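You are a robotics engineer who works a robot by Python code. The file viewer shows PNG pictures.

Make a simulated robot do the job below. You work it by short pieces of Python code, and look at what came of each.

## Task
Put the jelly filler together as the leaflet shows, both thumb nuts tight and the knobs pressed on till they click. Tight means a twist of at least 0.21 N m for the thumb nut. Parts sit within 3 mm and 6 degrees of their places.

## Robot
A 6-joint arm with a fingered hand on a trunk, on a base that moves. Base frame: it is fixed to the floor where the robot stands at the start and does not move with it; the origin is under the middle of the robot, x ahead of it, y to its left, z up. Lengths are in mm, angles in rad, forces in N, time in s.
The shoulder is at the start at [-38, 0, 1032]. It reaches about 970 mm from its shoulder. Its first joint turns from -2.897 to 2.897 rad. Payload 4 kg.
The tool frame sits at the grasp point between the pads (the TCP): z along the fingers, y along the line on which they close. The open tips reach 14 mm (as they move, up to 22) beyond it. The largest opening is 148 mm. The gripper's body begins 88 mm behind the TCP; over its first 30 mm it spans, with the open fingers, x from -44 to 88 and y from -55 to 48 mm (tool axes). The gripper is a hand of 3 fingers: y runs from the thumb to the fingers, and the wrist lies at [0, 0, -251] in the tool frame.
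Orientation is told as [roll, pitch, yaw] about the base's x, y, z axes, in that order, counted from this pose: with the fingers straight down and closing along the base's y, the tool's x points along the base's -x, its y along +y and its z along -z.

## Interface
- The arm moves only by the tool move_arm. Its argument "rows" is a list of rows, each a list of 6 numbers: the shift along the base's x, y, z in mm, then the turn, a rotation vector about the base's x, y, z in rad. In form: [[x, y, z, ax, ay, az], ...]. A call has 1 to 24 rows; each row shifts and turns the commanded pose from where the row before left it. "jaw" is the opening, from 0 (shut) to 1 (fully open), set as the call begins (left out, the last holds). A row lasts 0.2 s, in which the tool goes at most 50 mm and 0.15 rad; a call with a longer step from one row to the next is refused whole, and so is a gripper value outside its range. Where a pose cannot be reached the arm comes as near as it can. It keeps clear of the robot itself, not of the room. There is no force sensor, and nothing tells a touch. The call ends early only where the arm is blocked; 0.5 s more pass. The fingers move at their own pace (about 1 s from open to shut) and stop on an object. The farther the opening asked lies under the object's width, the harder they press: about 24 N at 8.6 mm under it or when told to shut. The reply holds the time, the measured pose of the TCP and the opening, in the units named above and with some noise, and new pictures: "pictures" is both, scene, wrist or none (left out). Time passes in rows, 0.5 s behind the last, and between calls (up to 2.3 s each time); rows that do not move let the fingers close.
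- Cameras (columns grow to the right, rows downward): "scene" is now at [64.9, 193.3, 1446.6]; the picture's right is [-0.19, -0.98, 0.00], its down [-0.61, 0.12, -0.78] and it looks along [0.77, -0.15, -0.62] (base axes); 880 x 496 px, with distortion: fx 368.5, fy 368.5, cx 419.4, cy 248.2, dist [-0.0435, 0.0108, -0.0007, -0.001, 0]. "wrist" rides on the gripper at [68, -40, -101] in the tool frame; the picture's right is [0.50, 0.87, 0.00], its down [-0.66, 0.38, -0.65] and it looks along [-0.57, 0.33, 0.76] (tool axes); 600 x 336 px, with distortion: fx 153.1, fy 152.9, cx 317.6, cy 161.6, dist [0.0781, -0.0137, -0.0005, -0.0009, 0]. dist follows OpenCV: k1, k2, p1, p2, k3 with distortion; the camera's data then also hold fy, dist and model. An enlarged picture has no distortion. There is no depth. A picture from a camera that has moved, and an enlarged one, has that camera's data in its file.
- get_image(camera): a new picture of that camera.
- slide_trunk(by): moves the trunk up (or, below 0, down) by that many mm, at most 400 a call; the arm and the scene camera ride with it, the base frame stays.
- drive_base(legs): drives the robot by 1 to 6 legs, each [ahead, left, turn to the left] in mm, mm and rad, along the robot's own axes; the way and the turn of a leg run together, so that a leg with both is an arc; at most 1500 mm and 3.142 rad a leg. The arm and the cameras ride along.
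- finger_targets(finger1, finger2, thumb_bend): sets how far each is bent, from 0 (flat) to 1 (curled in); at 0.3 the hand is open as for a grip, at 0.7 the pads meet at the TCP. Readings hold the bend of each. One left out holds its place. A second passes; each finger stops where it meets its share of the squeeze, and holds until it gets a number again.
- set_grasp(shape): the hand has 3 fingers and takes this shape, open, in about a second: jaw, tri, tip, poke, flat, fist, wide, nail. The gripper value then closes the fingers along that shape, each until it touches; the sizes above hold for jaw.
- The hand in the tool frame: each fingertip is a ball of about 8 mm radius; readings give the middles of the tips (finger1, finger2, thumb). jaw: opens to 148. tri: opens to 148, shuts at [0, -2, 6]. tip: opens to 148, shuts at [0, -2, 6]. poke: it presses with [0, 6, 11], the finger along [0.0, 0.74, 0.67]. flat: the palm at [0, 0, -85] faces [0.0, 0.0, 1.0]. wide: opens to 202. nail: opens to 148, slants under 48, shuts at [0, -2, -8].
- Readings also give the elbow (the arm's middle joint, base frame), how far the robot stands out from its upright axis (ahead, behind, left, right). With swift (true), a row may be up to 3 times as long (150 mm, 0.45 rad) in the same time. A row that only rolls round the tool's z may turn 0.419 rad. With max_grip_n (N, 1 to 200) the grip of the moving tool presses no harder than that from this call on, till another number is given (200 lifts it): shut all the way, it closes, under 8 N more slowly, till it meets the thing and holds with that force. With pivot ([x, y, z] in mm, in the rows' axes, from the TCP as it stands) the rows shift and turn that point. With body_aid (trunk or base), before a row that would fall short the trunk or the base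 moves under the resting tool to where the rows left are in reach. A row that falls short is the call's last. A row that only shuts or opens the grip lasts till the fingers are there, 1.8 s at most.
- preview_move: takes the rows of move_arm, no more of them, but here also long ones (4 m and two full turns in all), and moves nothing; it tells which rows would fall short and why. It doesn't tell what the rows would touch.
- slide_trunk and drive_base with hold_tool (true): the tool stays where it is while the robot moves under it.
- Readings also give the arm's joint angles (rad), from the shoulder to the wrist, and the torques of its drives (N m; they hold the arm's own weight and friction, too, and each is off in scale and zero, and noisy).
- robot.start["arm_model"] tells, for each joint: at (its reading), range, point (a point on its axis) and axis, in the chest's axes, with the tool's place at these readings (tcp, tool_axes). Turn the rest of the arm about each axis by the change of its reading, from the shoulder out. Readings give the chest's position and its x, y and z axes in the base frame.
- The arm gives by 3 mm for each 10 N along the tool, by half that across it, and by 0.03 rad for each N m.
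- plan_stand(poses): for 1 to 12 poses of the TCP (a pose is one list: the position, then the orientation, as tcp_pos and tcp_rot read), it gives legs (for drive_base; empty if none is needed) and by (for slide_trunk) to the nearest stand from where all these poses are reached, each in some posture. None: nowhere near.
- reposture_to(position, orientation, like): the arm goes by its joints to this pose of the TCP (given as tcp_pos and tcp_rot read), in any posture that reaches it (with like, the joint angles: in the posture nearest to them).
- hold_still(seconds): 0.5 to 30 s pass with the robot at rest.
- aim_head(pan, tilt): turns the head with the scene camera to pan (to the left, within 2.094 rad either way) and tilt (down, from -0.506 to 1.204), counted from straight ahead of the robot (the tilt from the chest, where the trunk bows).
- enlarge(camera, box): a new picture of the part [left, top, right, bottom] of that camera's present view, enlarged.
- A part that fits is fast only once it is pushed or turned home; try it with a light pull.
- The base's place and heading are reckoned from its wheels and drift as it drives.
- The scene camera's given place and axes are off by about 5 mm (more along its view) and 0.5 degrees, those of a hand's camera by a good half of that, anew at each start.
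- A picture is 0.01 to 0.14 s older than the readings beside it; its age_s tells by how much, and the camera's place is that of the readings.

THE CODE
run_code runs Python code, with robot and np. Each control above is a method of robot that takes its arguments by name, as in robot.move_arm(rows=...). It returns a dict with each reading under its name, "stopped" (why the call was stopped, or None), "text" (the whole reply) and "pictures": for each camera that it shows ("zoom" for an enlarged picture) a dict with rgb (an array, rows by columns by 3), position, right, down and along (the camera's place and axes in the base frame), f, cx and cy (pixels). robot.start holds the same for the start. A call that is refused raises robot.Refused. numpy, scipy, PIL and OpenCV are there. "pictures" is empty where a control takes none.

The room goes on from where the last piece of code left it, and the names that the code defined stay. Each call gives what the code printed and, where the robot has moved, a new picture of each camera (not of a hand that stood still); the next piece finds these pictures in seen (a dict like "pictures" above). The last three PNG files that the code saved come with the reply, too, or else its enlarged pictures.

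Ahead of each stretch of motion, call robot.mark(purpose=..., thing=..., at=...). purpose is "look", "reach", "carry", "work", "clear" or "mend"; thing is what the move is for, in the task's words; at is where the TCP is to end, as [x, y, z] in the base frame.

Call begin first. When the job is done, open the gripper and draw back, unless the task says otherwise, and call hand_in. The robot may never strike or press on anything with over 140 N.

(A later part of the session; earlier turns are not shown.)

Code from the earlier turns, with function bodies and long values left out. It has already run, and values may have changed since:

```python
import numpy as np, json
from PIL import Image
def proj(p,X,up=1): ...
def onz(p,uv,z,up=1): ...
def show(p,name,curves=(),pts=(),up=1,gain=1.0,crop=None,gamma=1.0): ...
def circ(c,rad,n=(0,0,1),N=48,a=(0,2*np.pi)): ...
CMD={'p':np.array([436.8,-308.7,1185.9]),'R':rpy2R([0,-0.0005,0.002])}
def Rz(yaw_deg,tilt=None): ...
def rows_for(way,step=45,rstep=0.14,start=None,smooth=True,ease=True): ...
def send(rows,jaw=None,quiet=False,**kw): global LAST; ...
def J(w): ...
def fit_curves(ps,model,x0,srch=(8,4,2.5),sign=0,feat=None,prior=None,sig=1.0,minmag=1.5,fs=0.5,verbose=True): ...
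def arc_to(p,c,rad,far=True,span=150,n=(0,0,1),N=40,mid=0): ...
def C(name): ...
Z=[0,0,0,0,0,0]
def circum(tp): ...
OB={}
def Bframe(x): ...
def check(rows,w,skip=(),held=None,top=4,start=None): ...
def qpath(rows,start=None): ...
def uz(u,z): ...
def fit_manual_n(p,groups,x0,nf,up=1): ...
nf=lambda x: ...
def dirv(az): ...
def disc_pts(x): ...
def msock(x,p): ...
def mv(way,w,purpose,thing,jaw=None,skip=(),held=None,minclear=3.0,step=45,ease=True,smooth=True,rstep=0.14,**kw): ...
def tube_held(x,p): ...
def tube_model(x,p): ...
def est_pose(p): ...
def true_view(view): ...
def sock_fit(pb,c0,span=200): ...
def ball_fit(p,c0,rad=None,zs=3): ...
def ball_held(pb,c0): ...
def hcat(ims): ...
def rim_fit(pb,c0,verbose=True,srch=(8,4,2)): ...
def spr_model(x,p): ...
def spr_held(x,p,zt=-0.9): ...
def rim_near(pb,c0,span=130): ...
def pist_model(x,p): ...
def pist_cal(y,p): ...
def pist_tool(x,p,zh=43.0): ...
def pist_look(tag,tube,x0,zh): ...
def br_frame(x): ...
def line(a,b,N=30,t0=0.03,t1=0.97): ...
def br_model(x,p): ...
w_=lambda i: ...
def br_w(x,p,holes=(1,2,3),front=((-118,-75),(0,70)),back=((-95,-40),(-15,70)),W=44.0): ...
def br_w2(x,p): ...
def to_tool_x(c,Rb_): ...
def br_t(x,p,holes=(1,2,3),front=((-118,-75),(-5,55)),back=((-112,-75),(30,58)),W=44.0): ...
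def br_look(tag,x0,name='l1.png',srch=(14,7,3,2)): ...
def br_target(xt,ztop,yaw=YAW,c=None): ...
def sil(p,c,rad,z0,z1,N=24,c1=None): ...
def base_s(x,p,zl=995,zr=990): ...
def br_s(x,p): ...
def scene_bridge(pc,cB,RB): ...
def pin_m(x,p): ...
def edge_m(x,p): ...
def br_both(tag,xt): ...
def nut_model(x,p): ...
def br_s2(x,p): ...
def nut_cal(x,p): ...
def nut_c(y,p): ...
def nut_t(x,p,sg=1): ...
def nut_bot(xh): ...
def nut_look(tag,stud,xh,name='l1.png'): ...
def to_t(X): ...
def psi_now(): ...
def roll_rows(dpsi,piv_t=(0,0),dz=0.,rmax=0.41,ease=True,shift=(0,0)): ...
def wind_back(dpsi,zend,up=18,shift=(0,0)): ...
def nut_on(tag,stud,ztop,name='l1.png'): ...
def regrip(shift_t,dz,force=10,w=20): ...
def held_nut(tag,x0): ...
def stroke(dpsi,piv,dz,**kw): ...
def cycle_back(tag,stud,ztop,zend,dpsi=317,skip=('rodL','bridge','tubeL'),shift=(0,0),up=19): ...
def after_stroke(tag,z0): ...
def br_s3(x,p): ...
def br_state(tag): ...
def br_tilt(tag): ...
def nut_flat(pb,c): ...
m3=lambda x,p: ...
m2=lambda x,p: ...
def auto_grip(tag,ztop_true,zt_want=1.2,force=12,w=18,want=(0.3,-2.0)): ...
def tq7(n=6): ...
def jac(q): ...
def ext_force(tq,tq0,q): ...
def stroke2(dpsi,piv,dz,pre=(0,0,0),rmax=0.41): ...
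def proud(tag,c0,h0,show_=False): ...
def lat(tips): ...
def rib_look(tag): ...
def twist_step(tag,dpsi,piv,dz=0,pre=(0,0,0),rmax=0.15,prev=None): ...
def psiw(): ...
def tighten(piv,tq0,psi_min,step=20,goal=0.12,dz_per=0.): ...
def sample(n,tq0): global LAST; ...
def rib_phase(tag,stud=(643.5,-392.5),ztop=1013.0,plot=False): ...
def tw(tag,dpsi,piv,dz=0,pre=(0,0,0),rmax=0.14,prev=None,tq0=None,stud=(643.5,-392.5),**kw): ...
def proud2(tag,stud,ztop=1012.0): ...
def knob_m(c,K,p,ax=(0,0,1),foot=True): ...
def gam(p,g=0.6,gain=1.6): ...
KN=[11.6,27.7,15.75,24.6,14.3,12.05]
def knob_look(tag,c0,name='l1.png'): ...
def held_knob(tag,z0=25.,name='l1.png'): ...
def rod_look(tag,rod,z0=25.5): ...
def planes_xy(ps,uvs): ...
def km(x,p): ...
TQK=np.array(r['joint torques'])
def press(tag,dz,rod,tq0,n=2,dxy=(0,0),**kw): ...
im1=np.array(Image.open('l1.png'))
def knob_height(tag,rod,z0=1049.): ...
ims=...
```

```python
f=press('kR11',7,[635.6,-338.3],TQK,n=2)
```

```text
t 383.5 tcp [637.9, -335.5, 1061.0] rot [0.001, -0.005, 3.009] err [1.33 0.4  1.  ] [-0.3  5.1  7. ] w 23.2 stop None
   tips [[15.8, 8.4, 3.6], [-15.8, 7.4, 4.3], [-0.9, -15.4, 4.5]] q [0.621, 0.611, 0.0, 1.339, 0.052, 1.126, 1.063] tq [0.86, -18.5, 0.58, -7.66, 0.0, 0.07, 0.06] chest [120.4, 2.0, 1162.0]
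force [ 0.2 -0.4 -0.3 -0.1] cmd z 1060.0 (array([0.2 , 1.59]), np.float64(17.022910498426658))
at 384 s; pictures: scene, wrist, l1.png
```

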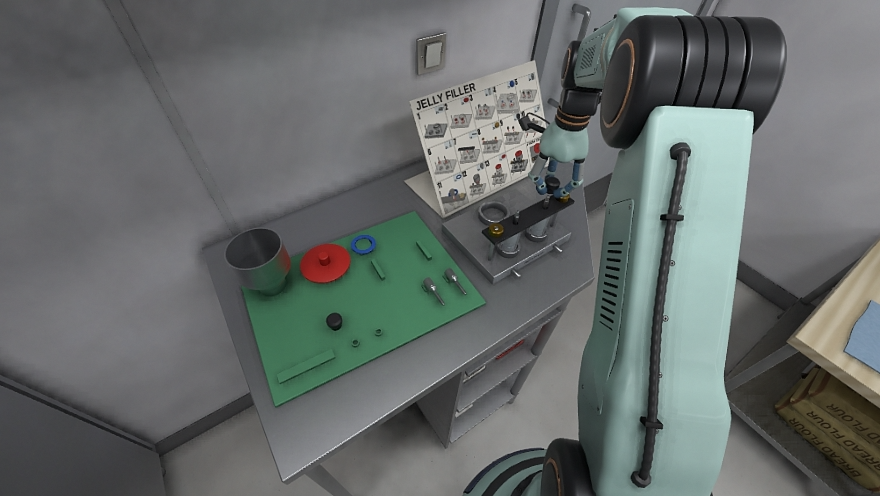

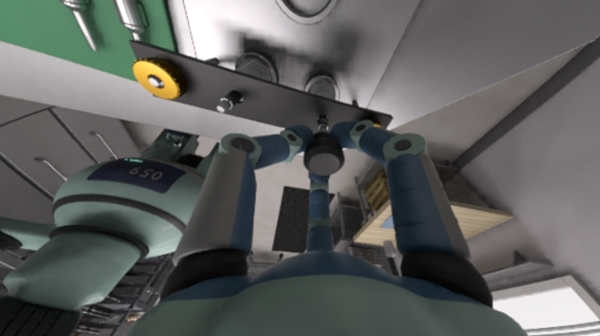

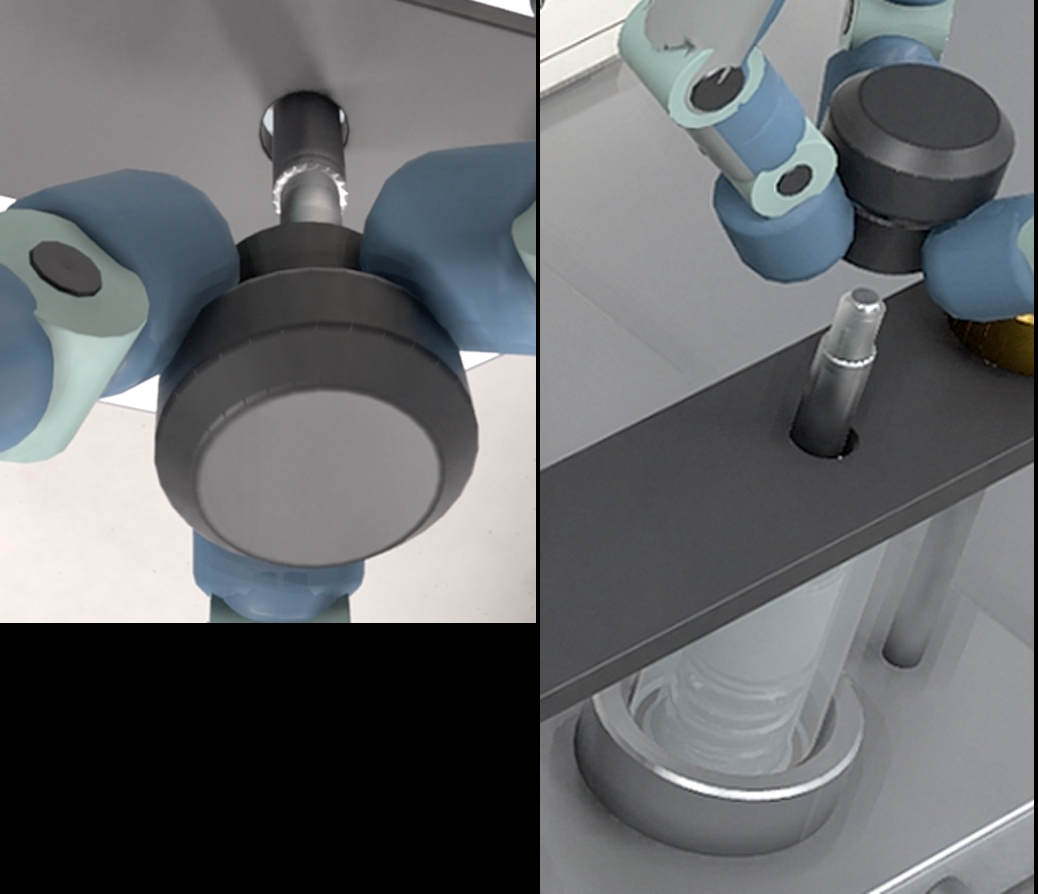

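```python
pw=gam(true_view('kR11'),0.7,1.3); ps=gam(C('kR11s'),0.7,1.3)
print('shoulder',planes_xy([pw,ps],[np.array([310,190])/1.3,np.array([308,349])/2]))
print('pin',planes_xy([pw,ps],[np.array([311,250])/1.3,np.array([326,299])/2]))
print('knob top',planes_xy([pw,ps],[np.array([319,478])/1.3,np.array([390,108])/2]))
def km(x,p):
    a=np.array([x[3],x[4],1.]); a/=np.linalg.norm(a); c=np.array(x[:3]); w=p['cam']=='wrist'
    return [(circ(c+a*KN[1],x[5],a,40),{'k':0.6}),(arc_to(p,c+a*KN[3],x[6],False,80,a,mid=0 if w else 10),{'closed':False,'k':0.6}),(arc_to(p,c,x[7],False,50,a),{'closed':False})]+[(arc_to(p,c+a*KN[3],x[6],True,40,a,mid=m_,N=16),{'closed':False}) for m_ in ((-65,65) if w else (-60,))]
ims=[]
for p,uv in ((pw,np.array([319,478])/1.3),(ps,np.array([390,108])/2)):
    top=onz(p,uv,1076.5)
    x=fit_curves(p,km,np.r_[top[:2],1048.8,0,0,11.6 if p is pw else 12.3,15.75,12.05],srch=(8,4,2),prior=lambda x:[(x[2]-1048.8)*3,x[3]*20,x[4]*20,(x[7]-12.05*x[6]/15.75)*20])
    print(np.degrees(x[3:5]))
    ims.append(show(p,None,[k[0] for k in km(x,p)],up=1.3 if p is pw else 2))
Image.fromarray(hcat(ims)).save('l1.png'); print(pw['T'],CMD['p'])
```

```text
shoulder (array([ 635.93, -339.85]), array([1015.2 , 1021.99]))
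pin (array([ 635.64, -339.71]), array([1030.32, 1034.26]))
knob top (array([ 635.73, -339.35]), array([1073.6 , 1077.78]))
  fit [ 637.75 -337.14 1048.79    0.01   -0.04   11.9    15.69   12.  ] n 132 / 152 med 0.32 inl 0.98
[ 0.34 -2.36]
  fit [ 637.76 -339.4  1048.83   -0.01   -0.04   12.28   15.79   12.08] n 134 / 136 med 0.17 inl 0.98
[-0.66 -2.38]
[ 637.57 -335.18 1060.58] [ 636.57 -335.9  1060.  ]
at 384 s; pictures: l1.png
```

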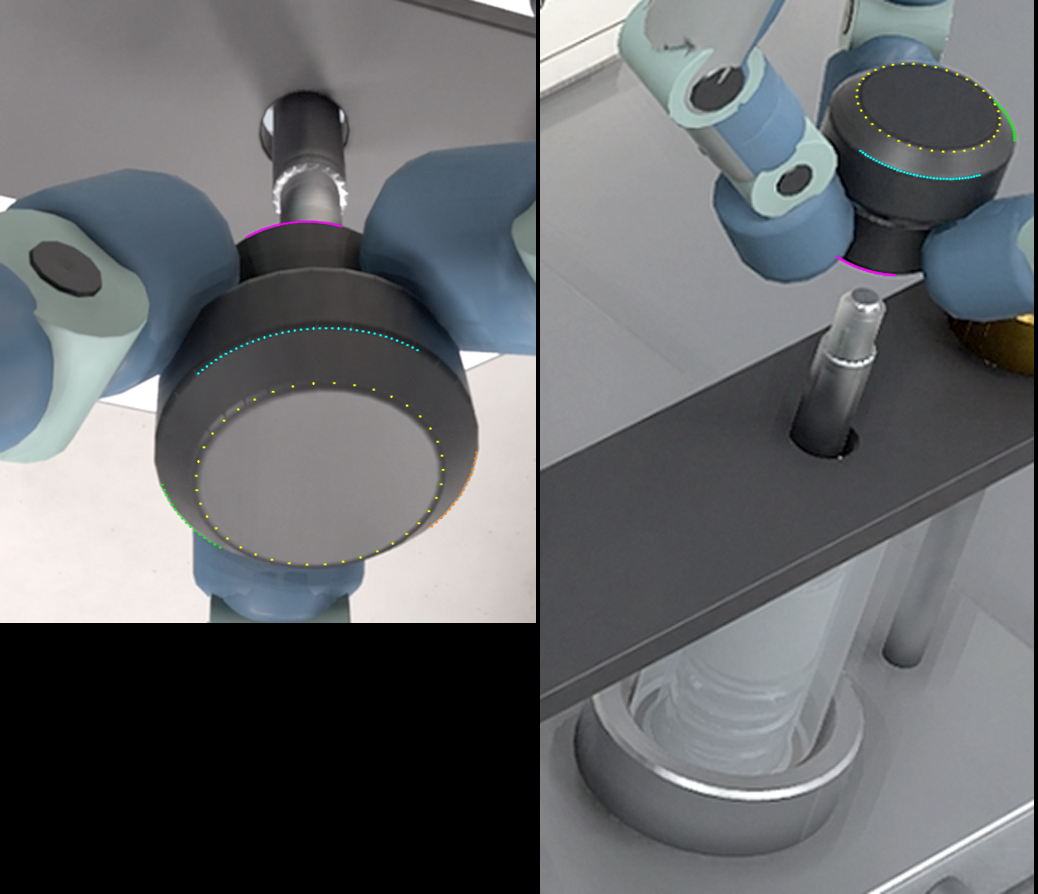

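```python
rows=[[0.35,0,-8,-0.02,0,0],[0.35,0,-5.5,-0.02,0,0]]
robot.mark(purpose='mend',thing='knob',at=list(map(float,CMD['p']+[0.7,0,-13.5])))
r=send(rows,pictures='none')
rod_look('kR12',[635.6,-338.3]); print(true_view('kR12')['T'])
```

```text
t 384.4 tcp [637.4, -336.2, 1047.7] rot [0.034, 0.004, 3.009] err [ 0.13 -0.3   1.2 ] [5.8 0.8 7. ] w 23.2 stop None
   tips [[15.8, 8.4, 3.6], [-15.8, 7.4, 4.3], [-0.9, -15.4, 4.5]] q [0.609, 0.609, 0.0, 1.379, 0.021, 1.065, 1.089] tq [0.65, -19.21, 0.79, -6.96, -0.09, -0.1, 0.09] chest [120.3, 2.1, 1162.0]
[ 637.35 -335.76 1048.32]
at 384 s; pictures: scene, wrist, l1.png
```

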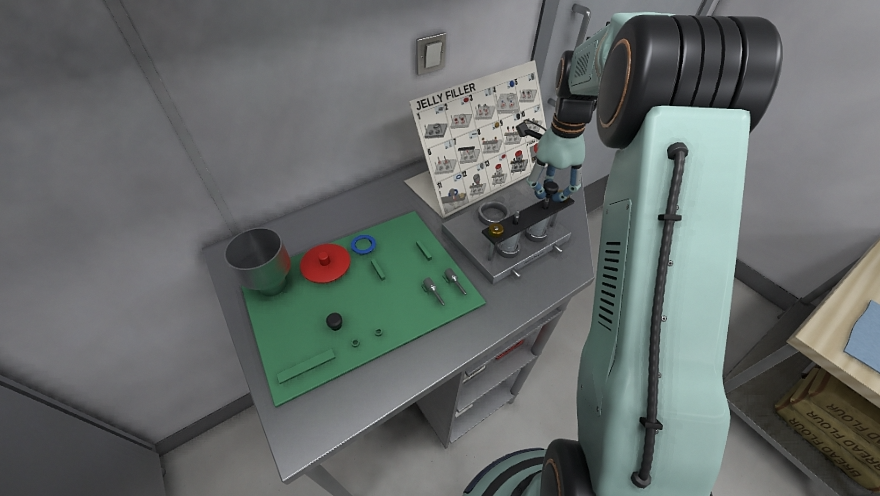

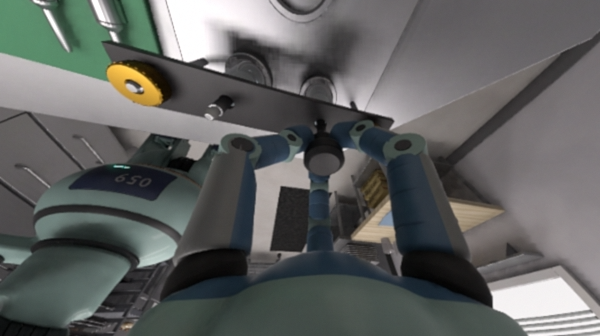

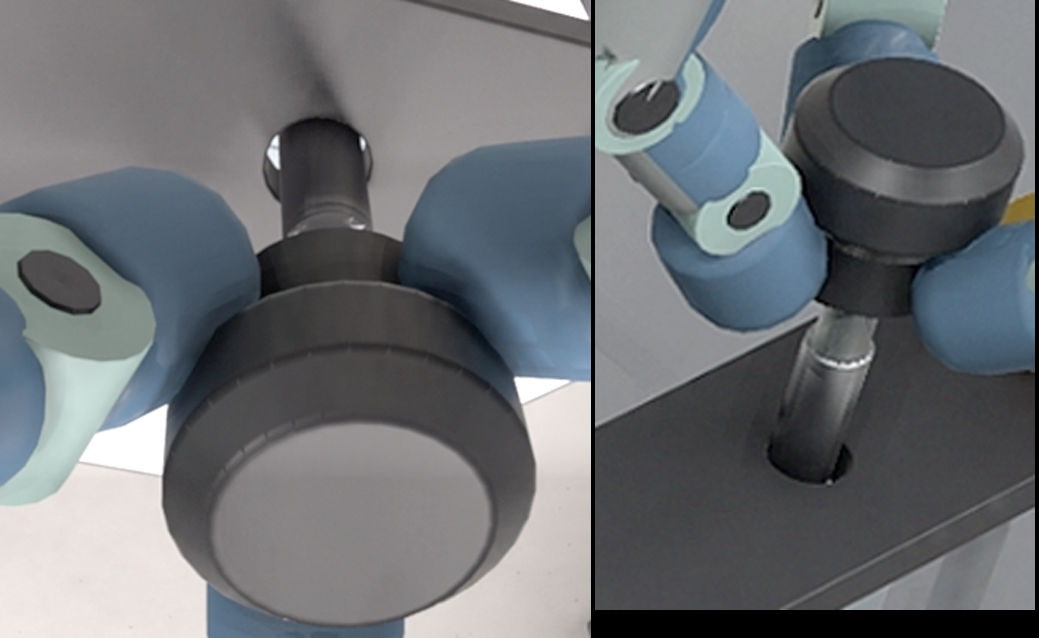

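```python
f=press('kR13',-14,[635.6,-338.3],TQK,n=3,jaw=J(6),max_grip_n=17)
im=knob_height('kR13s',[635.6,-338.8],1051.5); Image.fromarray(im).save('l2.png')
```

```text
t 385.4 tcp [637.1, -336.1, 1033.9] rot [0.037, 0.004, 3.008] err [-0.17 -0.2   1.4 ] [2.8 1.2 5.9] w 23.7 stop None
   tips [[14.7, 8.0, 4.8], [-14.7, 8.0, 4.2], [0.7, -14.3, 3.8]] q [0.607, 0.627, 0.0, 1.395, 0.021, 1.031, 1.089] tq [0.51, -17.59, 0.47, -6.45, -0.11, -0.06, 0.13] chest [120.1, 2.3, 1162.0]
force [0.2 0.3 2.6 0. ] cmd z 1032.5 (array([-0.  ,  1.68]), np.float64(15.99940112576708))
kR13s hole [ 635.31 -340.14] lateral 0.82 top z 1051.51
at 385 s; pictures: scene, wrist, l1.png, l2.png
```

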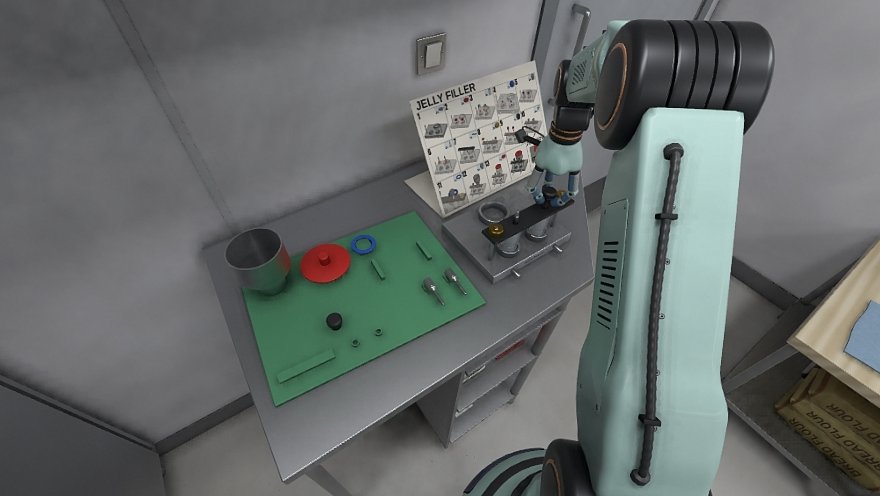

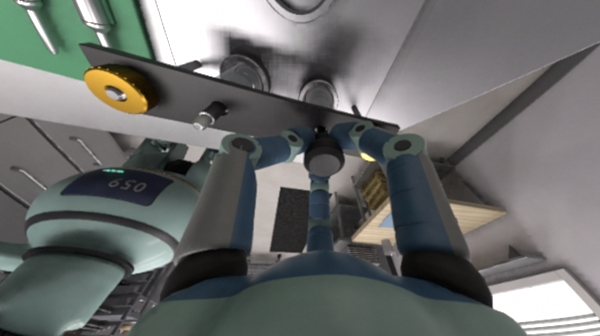

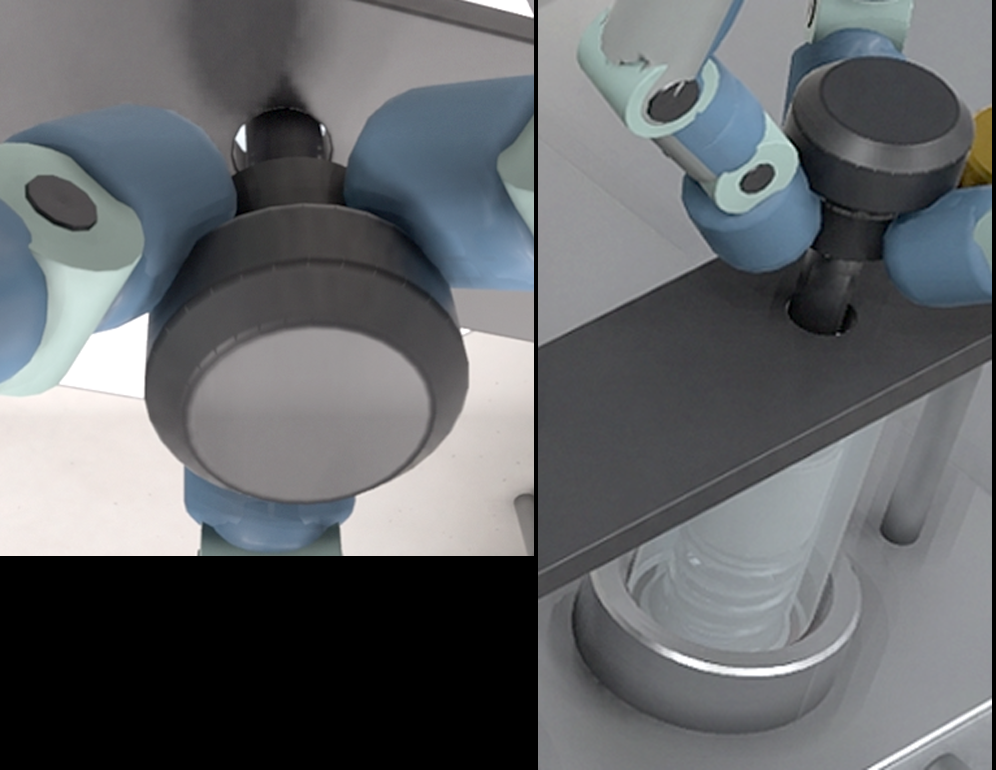

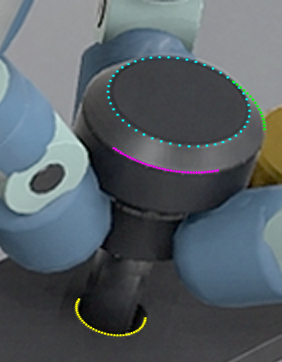

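```python
f=press('kR14',-10,[635.6,-338.3],TQK,n=2); im=knob_height('kR14s',[635.6,-338.8],1051.3)
f=press('kR15',-8,[635.6,-338.3],TQK,n=2); im2=knob_height('kR15s',[635.6,-338.8],1051)
Image.fromarray(hcat([im,im2])).save('l2.png')
```

```text
t 386.3 tcp [635.7, -335.0, 1030.6] rot [0.039, 0.006, 3.007] err [-1.57  0.9   8.1 ] [ 0.5 -0.5  4.9] w 24.5 stop None
   tips [[14.8, 7.8, 3.4], [-15.1, 7.7, 4.2], [-0.4, -13.8, 3.0]] q [0.607, 0.628, 0.0, 1.4, 0.019, 1.019, 1.093] tq [0.16, -9.28, 0.67, -1.03, 0.14, -0.06, 0.06] chest [120.8, 2.9, 1162.8]
force [-0.4 -0.1 18.2 -0.1] cmd z 1022.5 (array([-0.13,  2.16]), np.float64(15.961325666185926))
kR14s hole [ 635.32 -340.23] lateral 0.65 top z 1050.8
t 387.1 tcp [637.6, -336.8, 1014.8] rot [0.037, 0.004, 3.007] err [ 0.33 -0.9   0.3 ] [2.8 1.2 4.9] w 22.5 stop None
   tips [[10.3, 3.3, 0.3], [-10.3, 4.8, 1.5], [0.0, -9.1, 0.9]] q [0.606, 0.648, 0.0, 1.412, 0.021, 0.991, 1.091] tq [0.6, -20.05, 0.47, -6.97, 0.09, -0.1, 0.04] chest [120.3, 1.1, 1163.2]
force [-0.4 -0.6 -0.3 -0.1] cmd z 1014.5 (array([-0.18,  1.53]), np.float64(10.631811445586182))
kR15s hole [ 635.91 -337.33] lateral -0.72 top z 1052.72
at 387 s; pictures: scene, wrist, l1.png, l2.png
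```

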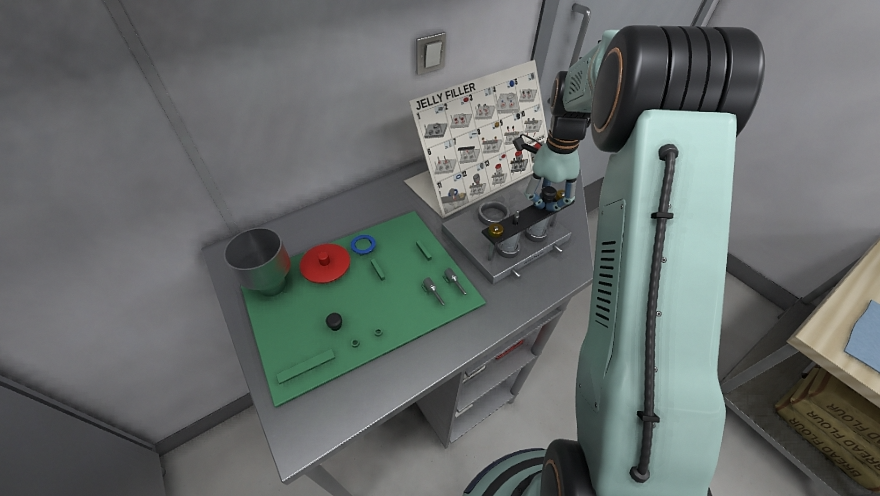

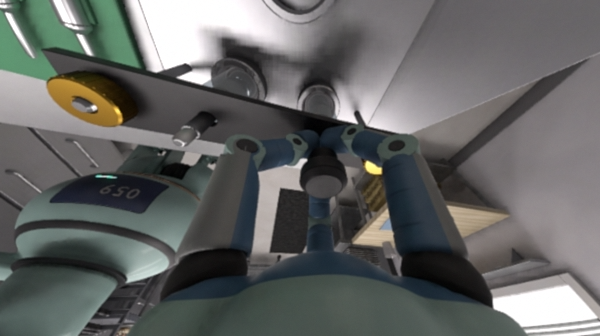

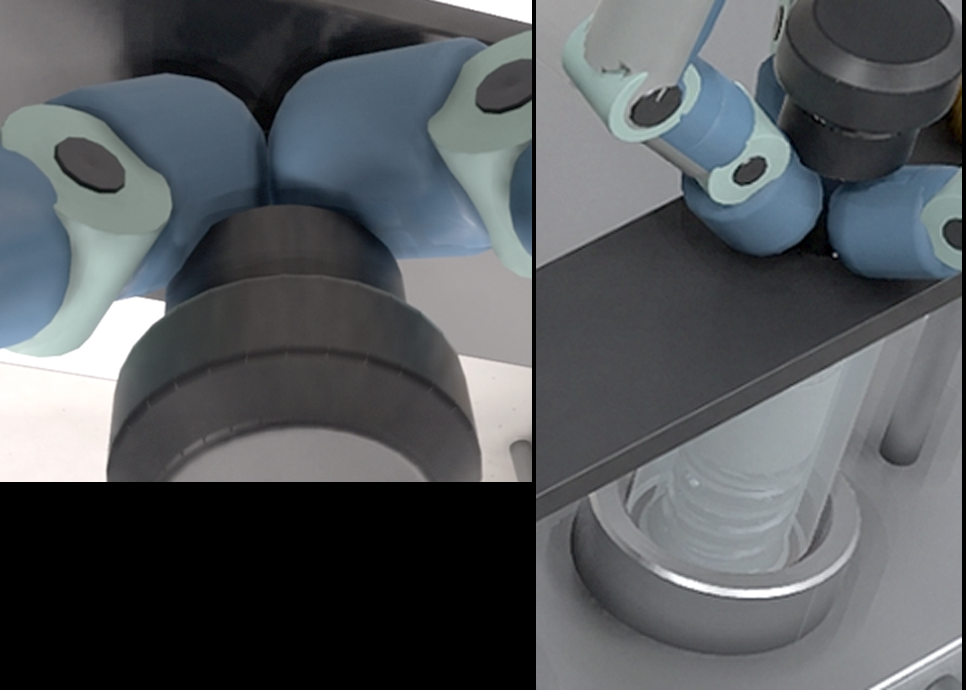

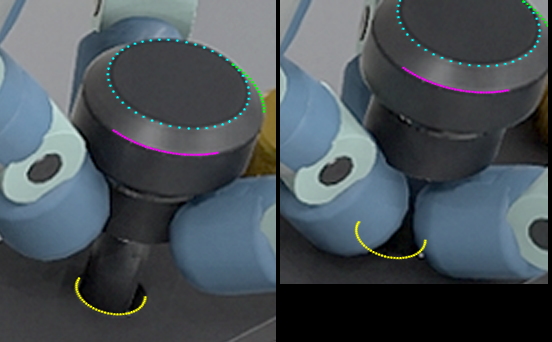

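```python
OB['knobOnR']=[(np.array([636.3,-338.2]),12.1,1021,1036),(np.array([636.3,-338.2]),15.8,1035,1049.5)]
way=[([636.6,-337.0,1040],None,25),([636.0,-337.4,1068],Rz(-188),25)]
rows=rows_for(way,ease=False,smooth=False); print(check(rows,42,skip=('bridge',)))
robot.mark(purpose='mend',thing='knob',at=[636.,-337.4,1068.])
send([Z],jaw=J(42),pictures='none',quiet=True)
r=send(rows,pictures='none')
rod_look('kR16',[635.6,-338.3]); im=knob_height('kR16s',[635.6,-338.8],1051.5); Image.fromarray(im).save('l2.png')
pw=gam(true_view('kR16'),0.7,1.3)
x=fit_curves(pw,km,[636.5,-338,1021,0,0,11.7,15.7,12.05],srch=(12,8,4,2),prior=lambda x:[(x[2]-1021)*3,x[3]*20,x[4]*20,(x[7]-12.05*x[6]/15.75)*20]); print(pw['T'])
```

```text
clear: [(4.7, 'knobOnR', 'f2', 1), (13.0, 'prodR', 'f2', 0), (14.9, 'tubeR', 'f2', 0), (16.1, 'nutOnR', 'f1', 0)]
4.7
t 389.4 tcp [637.7, -335.9, 1068.9] rot [0.003, 0.005, 3.009] err [1.7 1.5 0.9] [-3.7 -4.5  7. ] w 41.6 stop None
   tips [[24.6, 14.4, 6.0], [-23.7, 14.2, 6.4], [-0.5, -28.9, 7.0]] q [0.625, 0.599, 0.0, 1.333, 0.054, 1.134, 1.059] tq [0.59, -18.19, 0.55, -7.42, -0.03, 0.06, 0.08] chest [120.3, 2.4, 1164.9]
kR16s hole [ 635.44 -340.31] lateral 0.98 top z 1051.73
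  fit [ 637.22 -340.06 1021.01   -0.      0.     11.78   15.93   12.19] n 125 / 152 med 0.28 inl 0.94
[ 637.2  -336.53 1069.47]
at 389 s; pictures: scene, wrist, l1.png, l2.png
```

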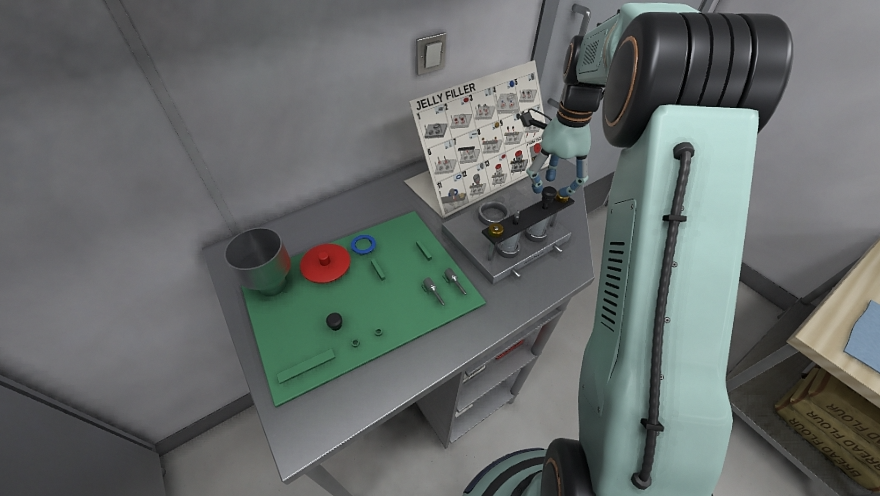

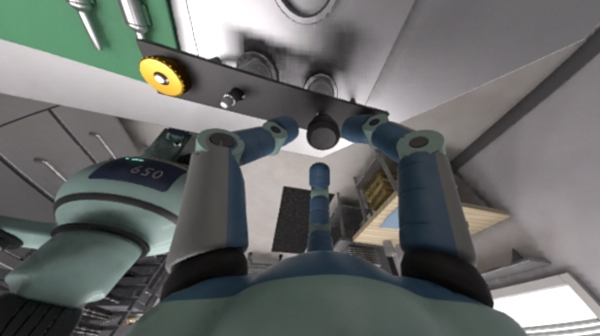

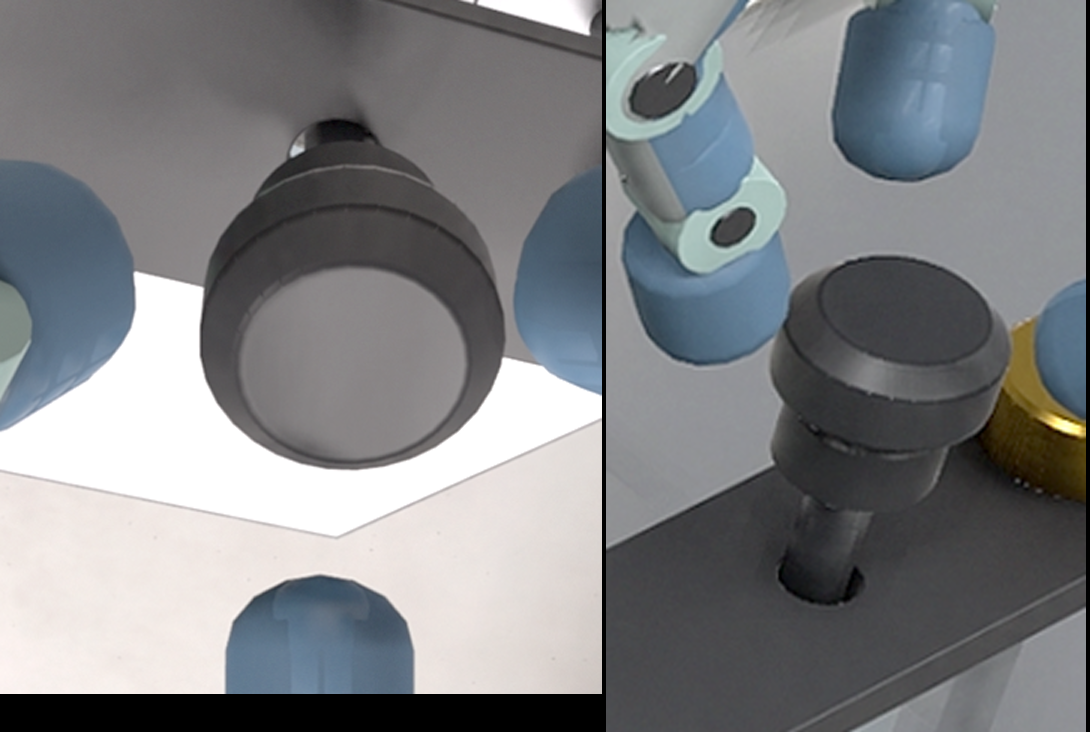

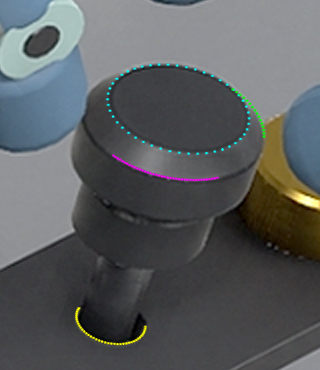

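```python
robot.mark(purpose='work',thing='knob',at=[636.6,-339.8,1053.])
r=send([[0.6,-2.4,0,0,0,0],Z],jaw=0,pictures='none',max_grip_n=20)
f=press('kR17',-15,[635.6,-338.3],TQK,n=3); im=knob_height('kR17s',[635.6,-338.8],1051.3); Image.fromarray(im).save('l2.png')
```

```text
t 390.3 tcp [638.1, -339.1, 1068.6] rot [0.003, 0.003, 3.009] err [1.5 0.7 0.6] [-3.4 -2.6  7. ] w 19.2 stop None
   tips [[15.7, 9.3, 7.1], [-16.2, 8.4, 5.8], [-0.3, -17.6, 5.7]] q [0.627, 0.607, 0.0, 1.323, 0.054, 1.14, 1.058] tq [0.43, -19.16, 0.54, -7.23, -0.01, -0.05, 0.12] chest [120.5, 2.3, 1164.9]
t 391.6 tcp [636.2, -341.1, 1066.3] rot [0.007, 0.011, 3.007] err [-0.4 -1.3 13.3] [-8.4 -9.9  5. ] w 0.1 stop None
   tips [[5.9, 3.8, 5.8], [-5.6, 3.0, 5.3], [0.1, -6.6, 5.6]] q [0.63, 0.611, 0.0, 1.33, 0.054, 1.121, 1.054] tq [0.14, -4.57, 0.54, 1.62, 0.02, -0.13, 0.04] chest [119.0, 2.5, 1164.0]
force [-0.5  0.1 25.9 -0.1] cmd z 1053.0 (array([0.38, 0.06]), np.float64(6.665821146881706))
kR17s hole [ 635.2  -340.14] lateral 0.87 top z 1051.42
at 392 s; pictures: scene, wrist, l1.png, l2.png
```

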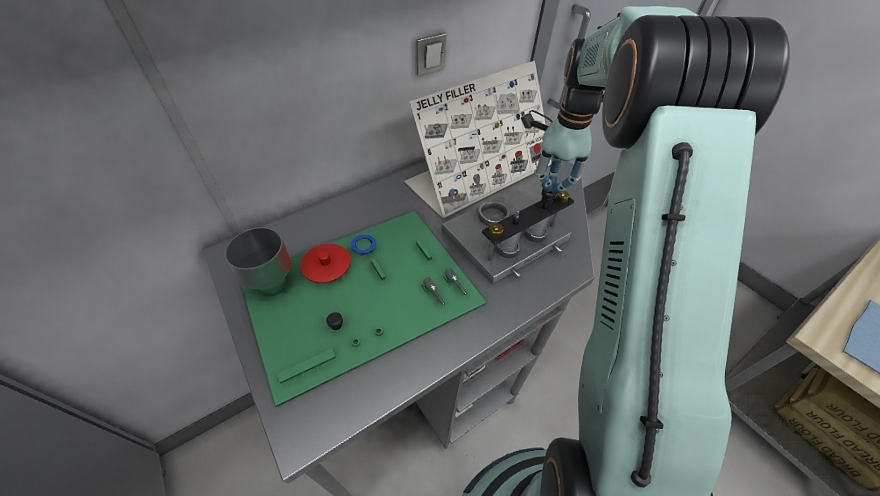

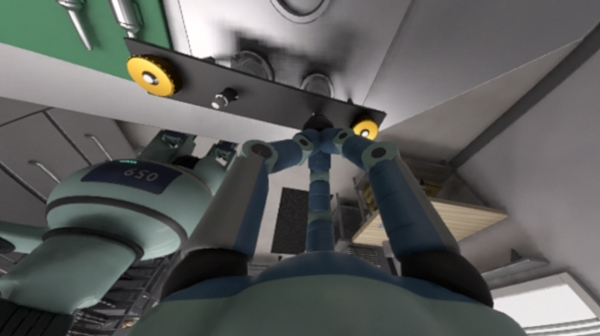

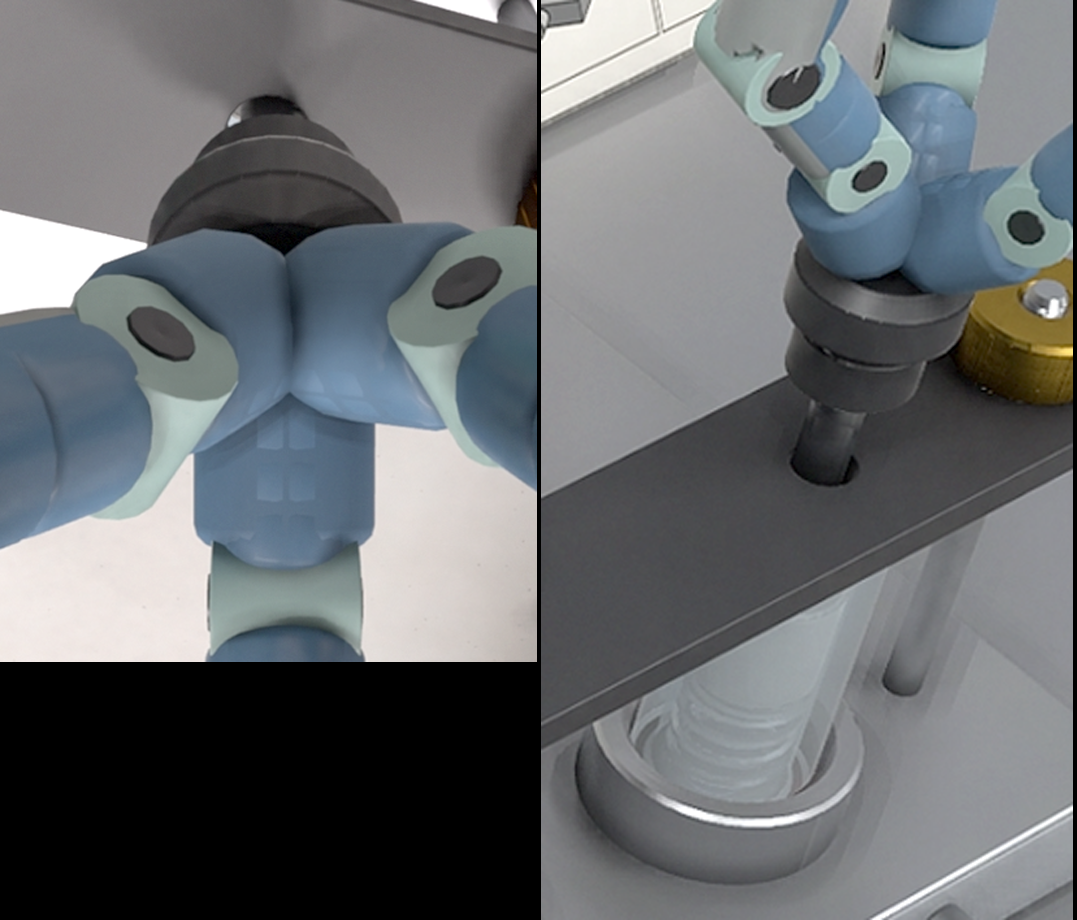

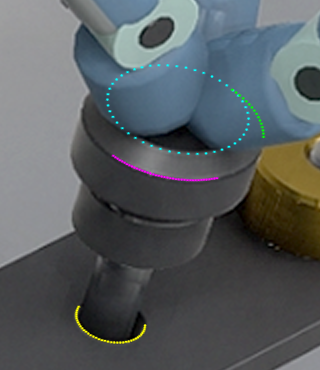

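```python
f=press('kR18',-7.5,[635.6,-338.3],TQK,n=2); im=knob_height('kR18s',[635.6,-338.8],1051.0); Image.fromarray(im).save('l2.png')
```

```text
t 392.2 tcp [635.8, -340.7, 1064.5] rot [0.008, 0.014, 3.008] err [-0.8 -0.9 19. ] [ -9.8 -12.8   6. ] w 0.1 stop None
   tips [[4.8, 3.1, 5.1], [-5.3, 3.2, 5.1], [0.1, -6.6, 5.6]] q [0.63, 0.611, 0.0, 1.333, 0.056, 1.114, 1.052] tq [-0.13, 3.79, 0.69, 6.6, -0.02, 0.0, 0.03] chest [118.3, 3.4, 1163.3]
force [-0.3  0.1 40.2 -0.1] cmd z 1045.5 (array([-0.29, -0.42]), np.float64(6.187410206939818))
kR18s hole [ 635.06 -340.35] lateral 0.51 top z 1050.88
at 392 s; pictures: scene, wrist, l1.png, l2.png
```

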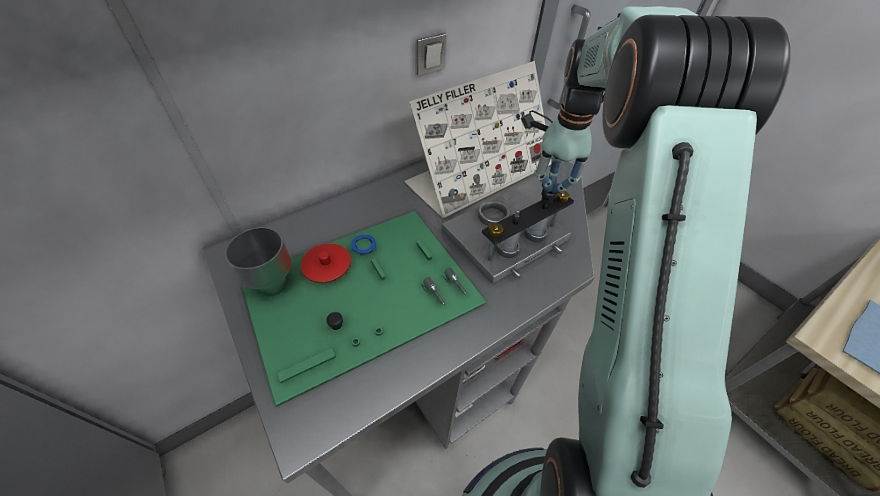

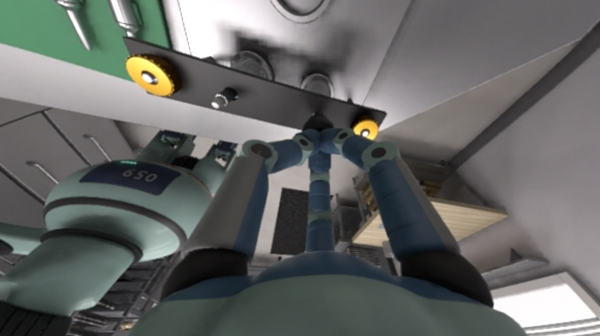

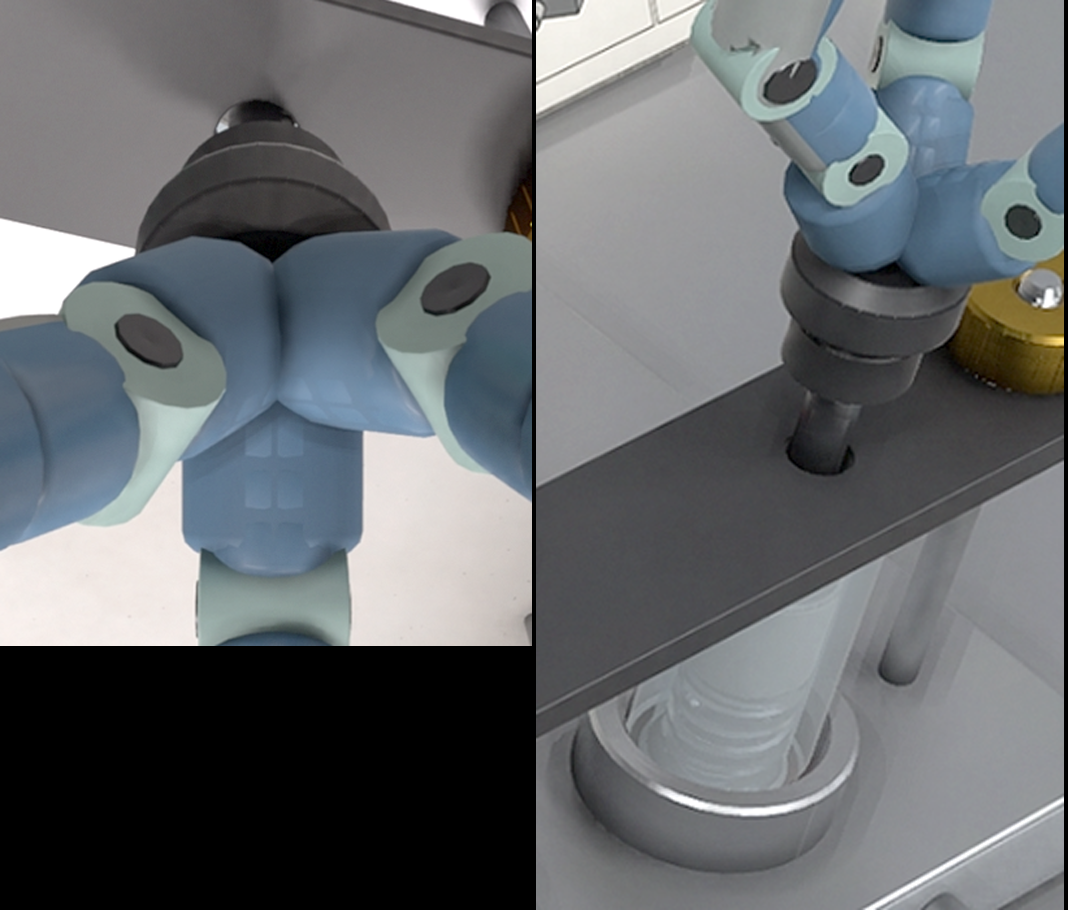

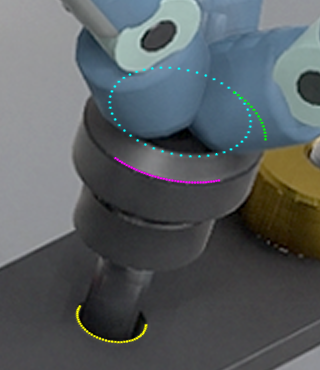

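```python
robot.mark(purpose='work',thing='knob',at=[636.6,-338.6,1047.5])
r=send([[0,0.3,13,0,0,0],[0,0.3,11,0,0,0]],pictures='none',quiet=True)
r=send([Z,[0,0.3,-11,0,0,0],[0,0.3,-11,0,0,0]],jaw=J(42),pictures='none')
rod_look('kR19',[635.6,-338.3]); im=knob_height('kR19s',[635.6,-338.8],1051.5); Image.fromarray(im).save('l2.png')
pw=gam(true_view('kR19'),0.7,1.3)
x=fit_curves(pw,km,[636.5,-339,1021,0,0,11.7,15.7,12.05],srch=(12,8,4,2),prior=lambda x:[(x[2]-1021)*3,x[3]*20,x[4]*20,(x[7]-12.05*x[6]/15.75)*20]); print(pw['T'])
```

```text
t 394.7 tcp [637.8, -340.3, 1046.4] rot [0.001, 0.001, 3.009] err [ 1.2 -1.7 -1.1] [-1.1 -0.9  7. ] w 41.4 stop None
   tips [[24.9, 13.1, 5.1], [-24.6, 13.8, 6.7], [0.0, -28.9, 5.5]] q [0.628, 0.628, 0.0, 1.351, 0.056, 1.091, 1.054] tq [0.9, -19.25, 0.28, -7.0, 0.02, -0.07, 0.05] chest [120.8, 2.1, 1163.9]
kR19s hole [ 635.23 -340.29] lateral 0.93 top z 1051.67
  fit [ 639.72 -338.44 1025.13    0.02    0.     11.25   15.11   11.56] n 127 / 152 med 0.26 inl 0.91
[ 637.21 -340.01 1046.59]
at 395 s; pictures: scene, wrist, l1.png, l2.png
```

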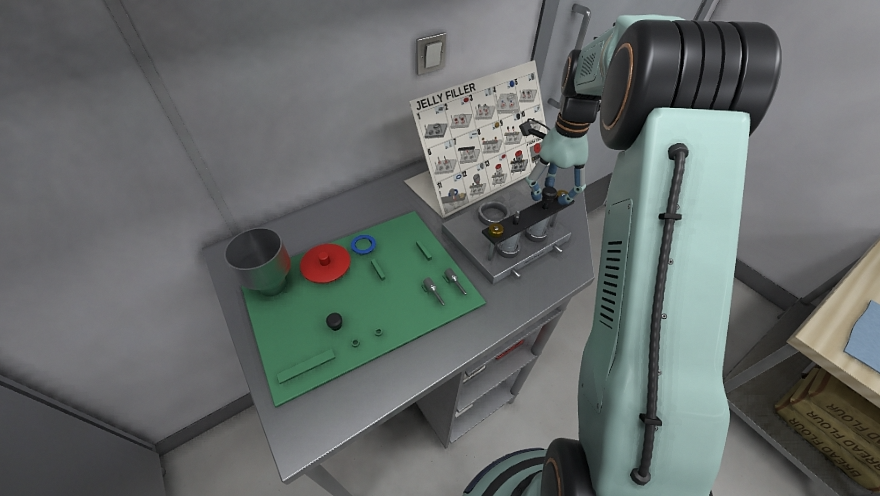

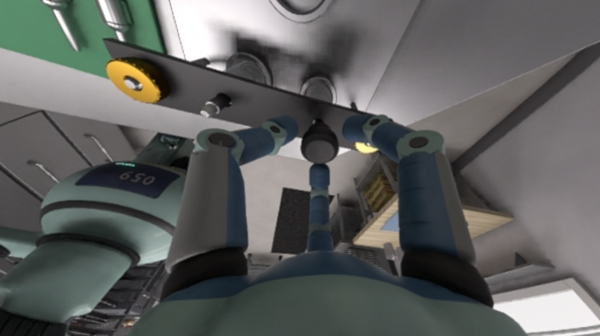

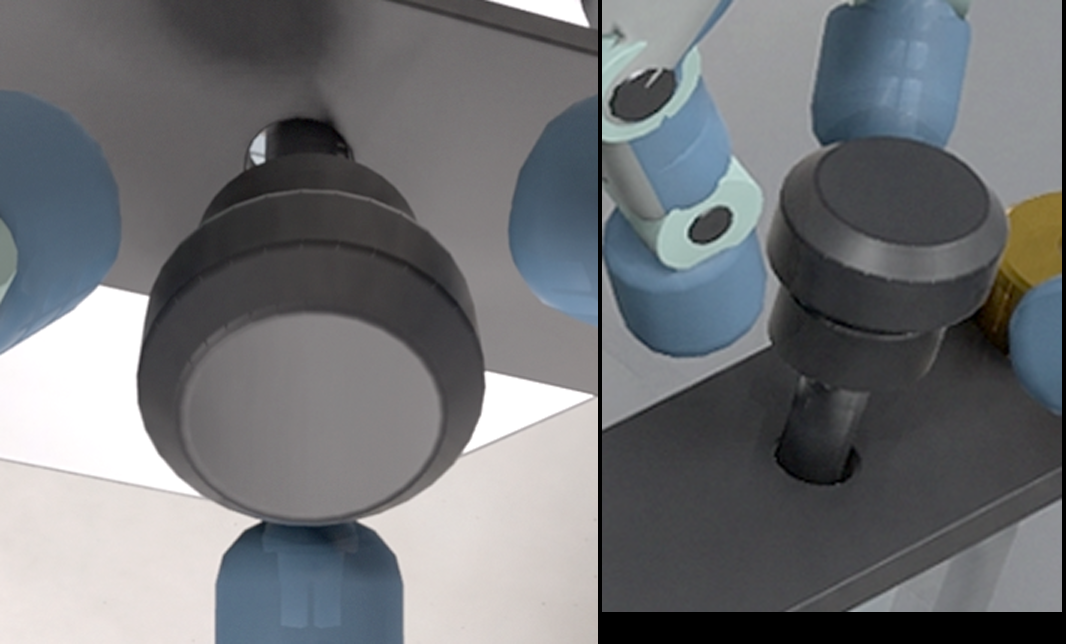

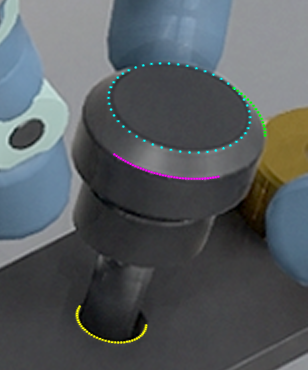

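```python
robot.mark(purpose='work',thing='knob',at=list(map(float,CMD['p']+[0,1.2,8])))
r=send([[0,1.2,0,0,0,0],Z],jaw=J(20),pictures='none',max_grip_n=5); print(circum(r['fingertips']))
f=press('kR20',9,[635.6,-338.3],TQK,n=2); im=knob_height('kR20s',[635.6,-338.8],1060); Image.fromarray(im).save('l2.png')
```

```text
t 395.6 tcp [637.5, -339.6, 1047.9] rot [0.001, 0.003, 3.009] err [ 0.9 -2.2  0.4] [-1.4 -2.8  7. ] w 26.7 stop None
   tips [[18.6, 12.0, 6.5], [-20.8, 12.2, 5.7], [0.2, -20.9, 5.9]] q [0.627, 0.627, 0.0, 1.351, 0.056, 1.091, 1.054] tq [0.73, -18.57, 0.6, -6.85, -0.03, -0.04, 0.1] chest [120.8, 2.2, 1163.9]
(array([-1.15,  1.45]), np.float64(22.393542225301957))
t 396.5 tcp [636.5, -338.2, 1056.1] rot [0.001, 0.001, 3.009] err [-0.1 -0.8 -0.4] [-1.1 -0.9  7. ] w 28.9 stop None
   tips [[19.7, 11.2, 6.0], [-20.1, 11.1, 5.7], [0.2, -20.9, 5.9]] q [0.627, 0.616, 0.0, 1.346, 0.056, 1.108, 1.058] tq [0.27, -19.62, 0.56, -7.26, -0.02, -0.09, 0.13] chest [120.9, 2.0, 1163.9]
force [-0.1 -0.1 -0.3  0. ] cmd z 1056.5 (array([-0.18,  1.3 ]), np.float64(22.2040260347558))
kR20s hole [ 635.27 -340.29] lateral 0.58 top z 1059.18
at 396 s; pictures: scene, wrist, l1.png, l2.png
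```

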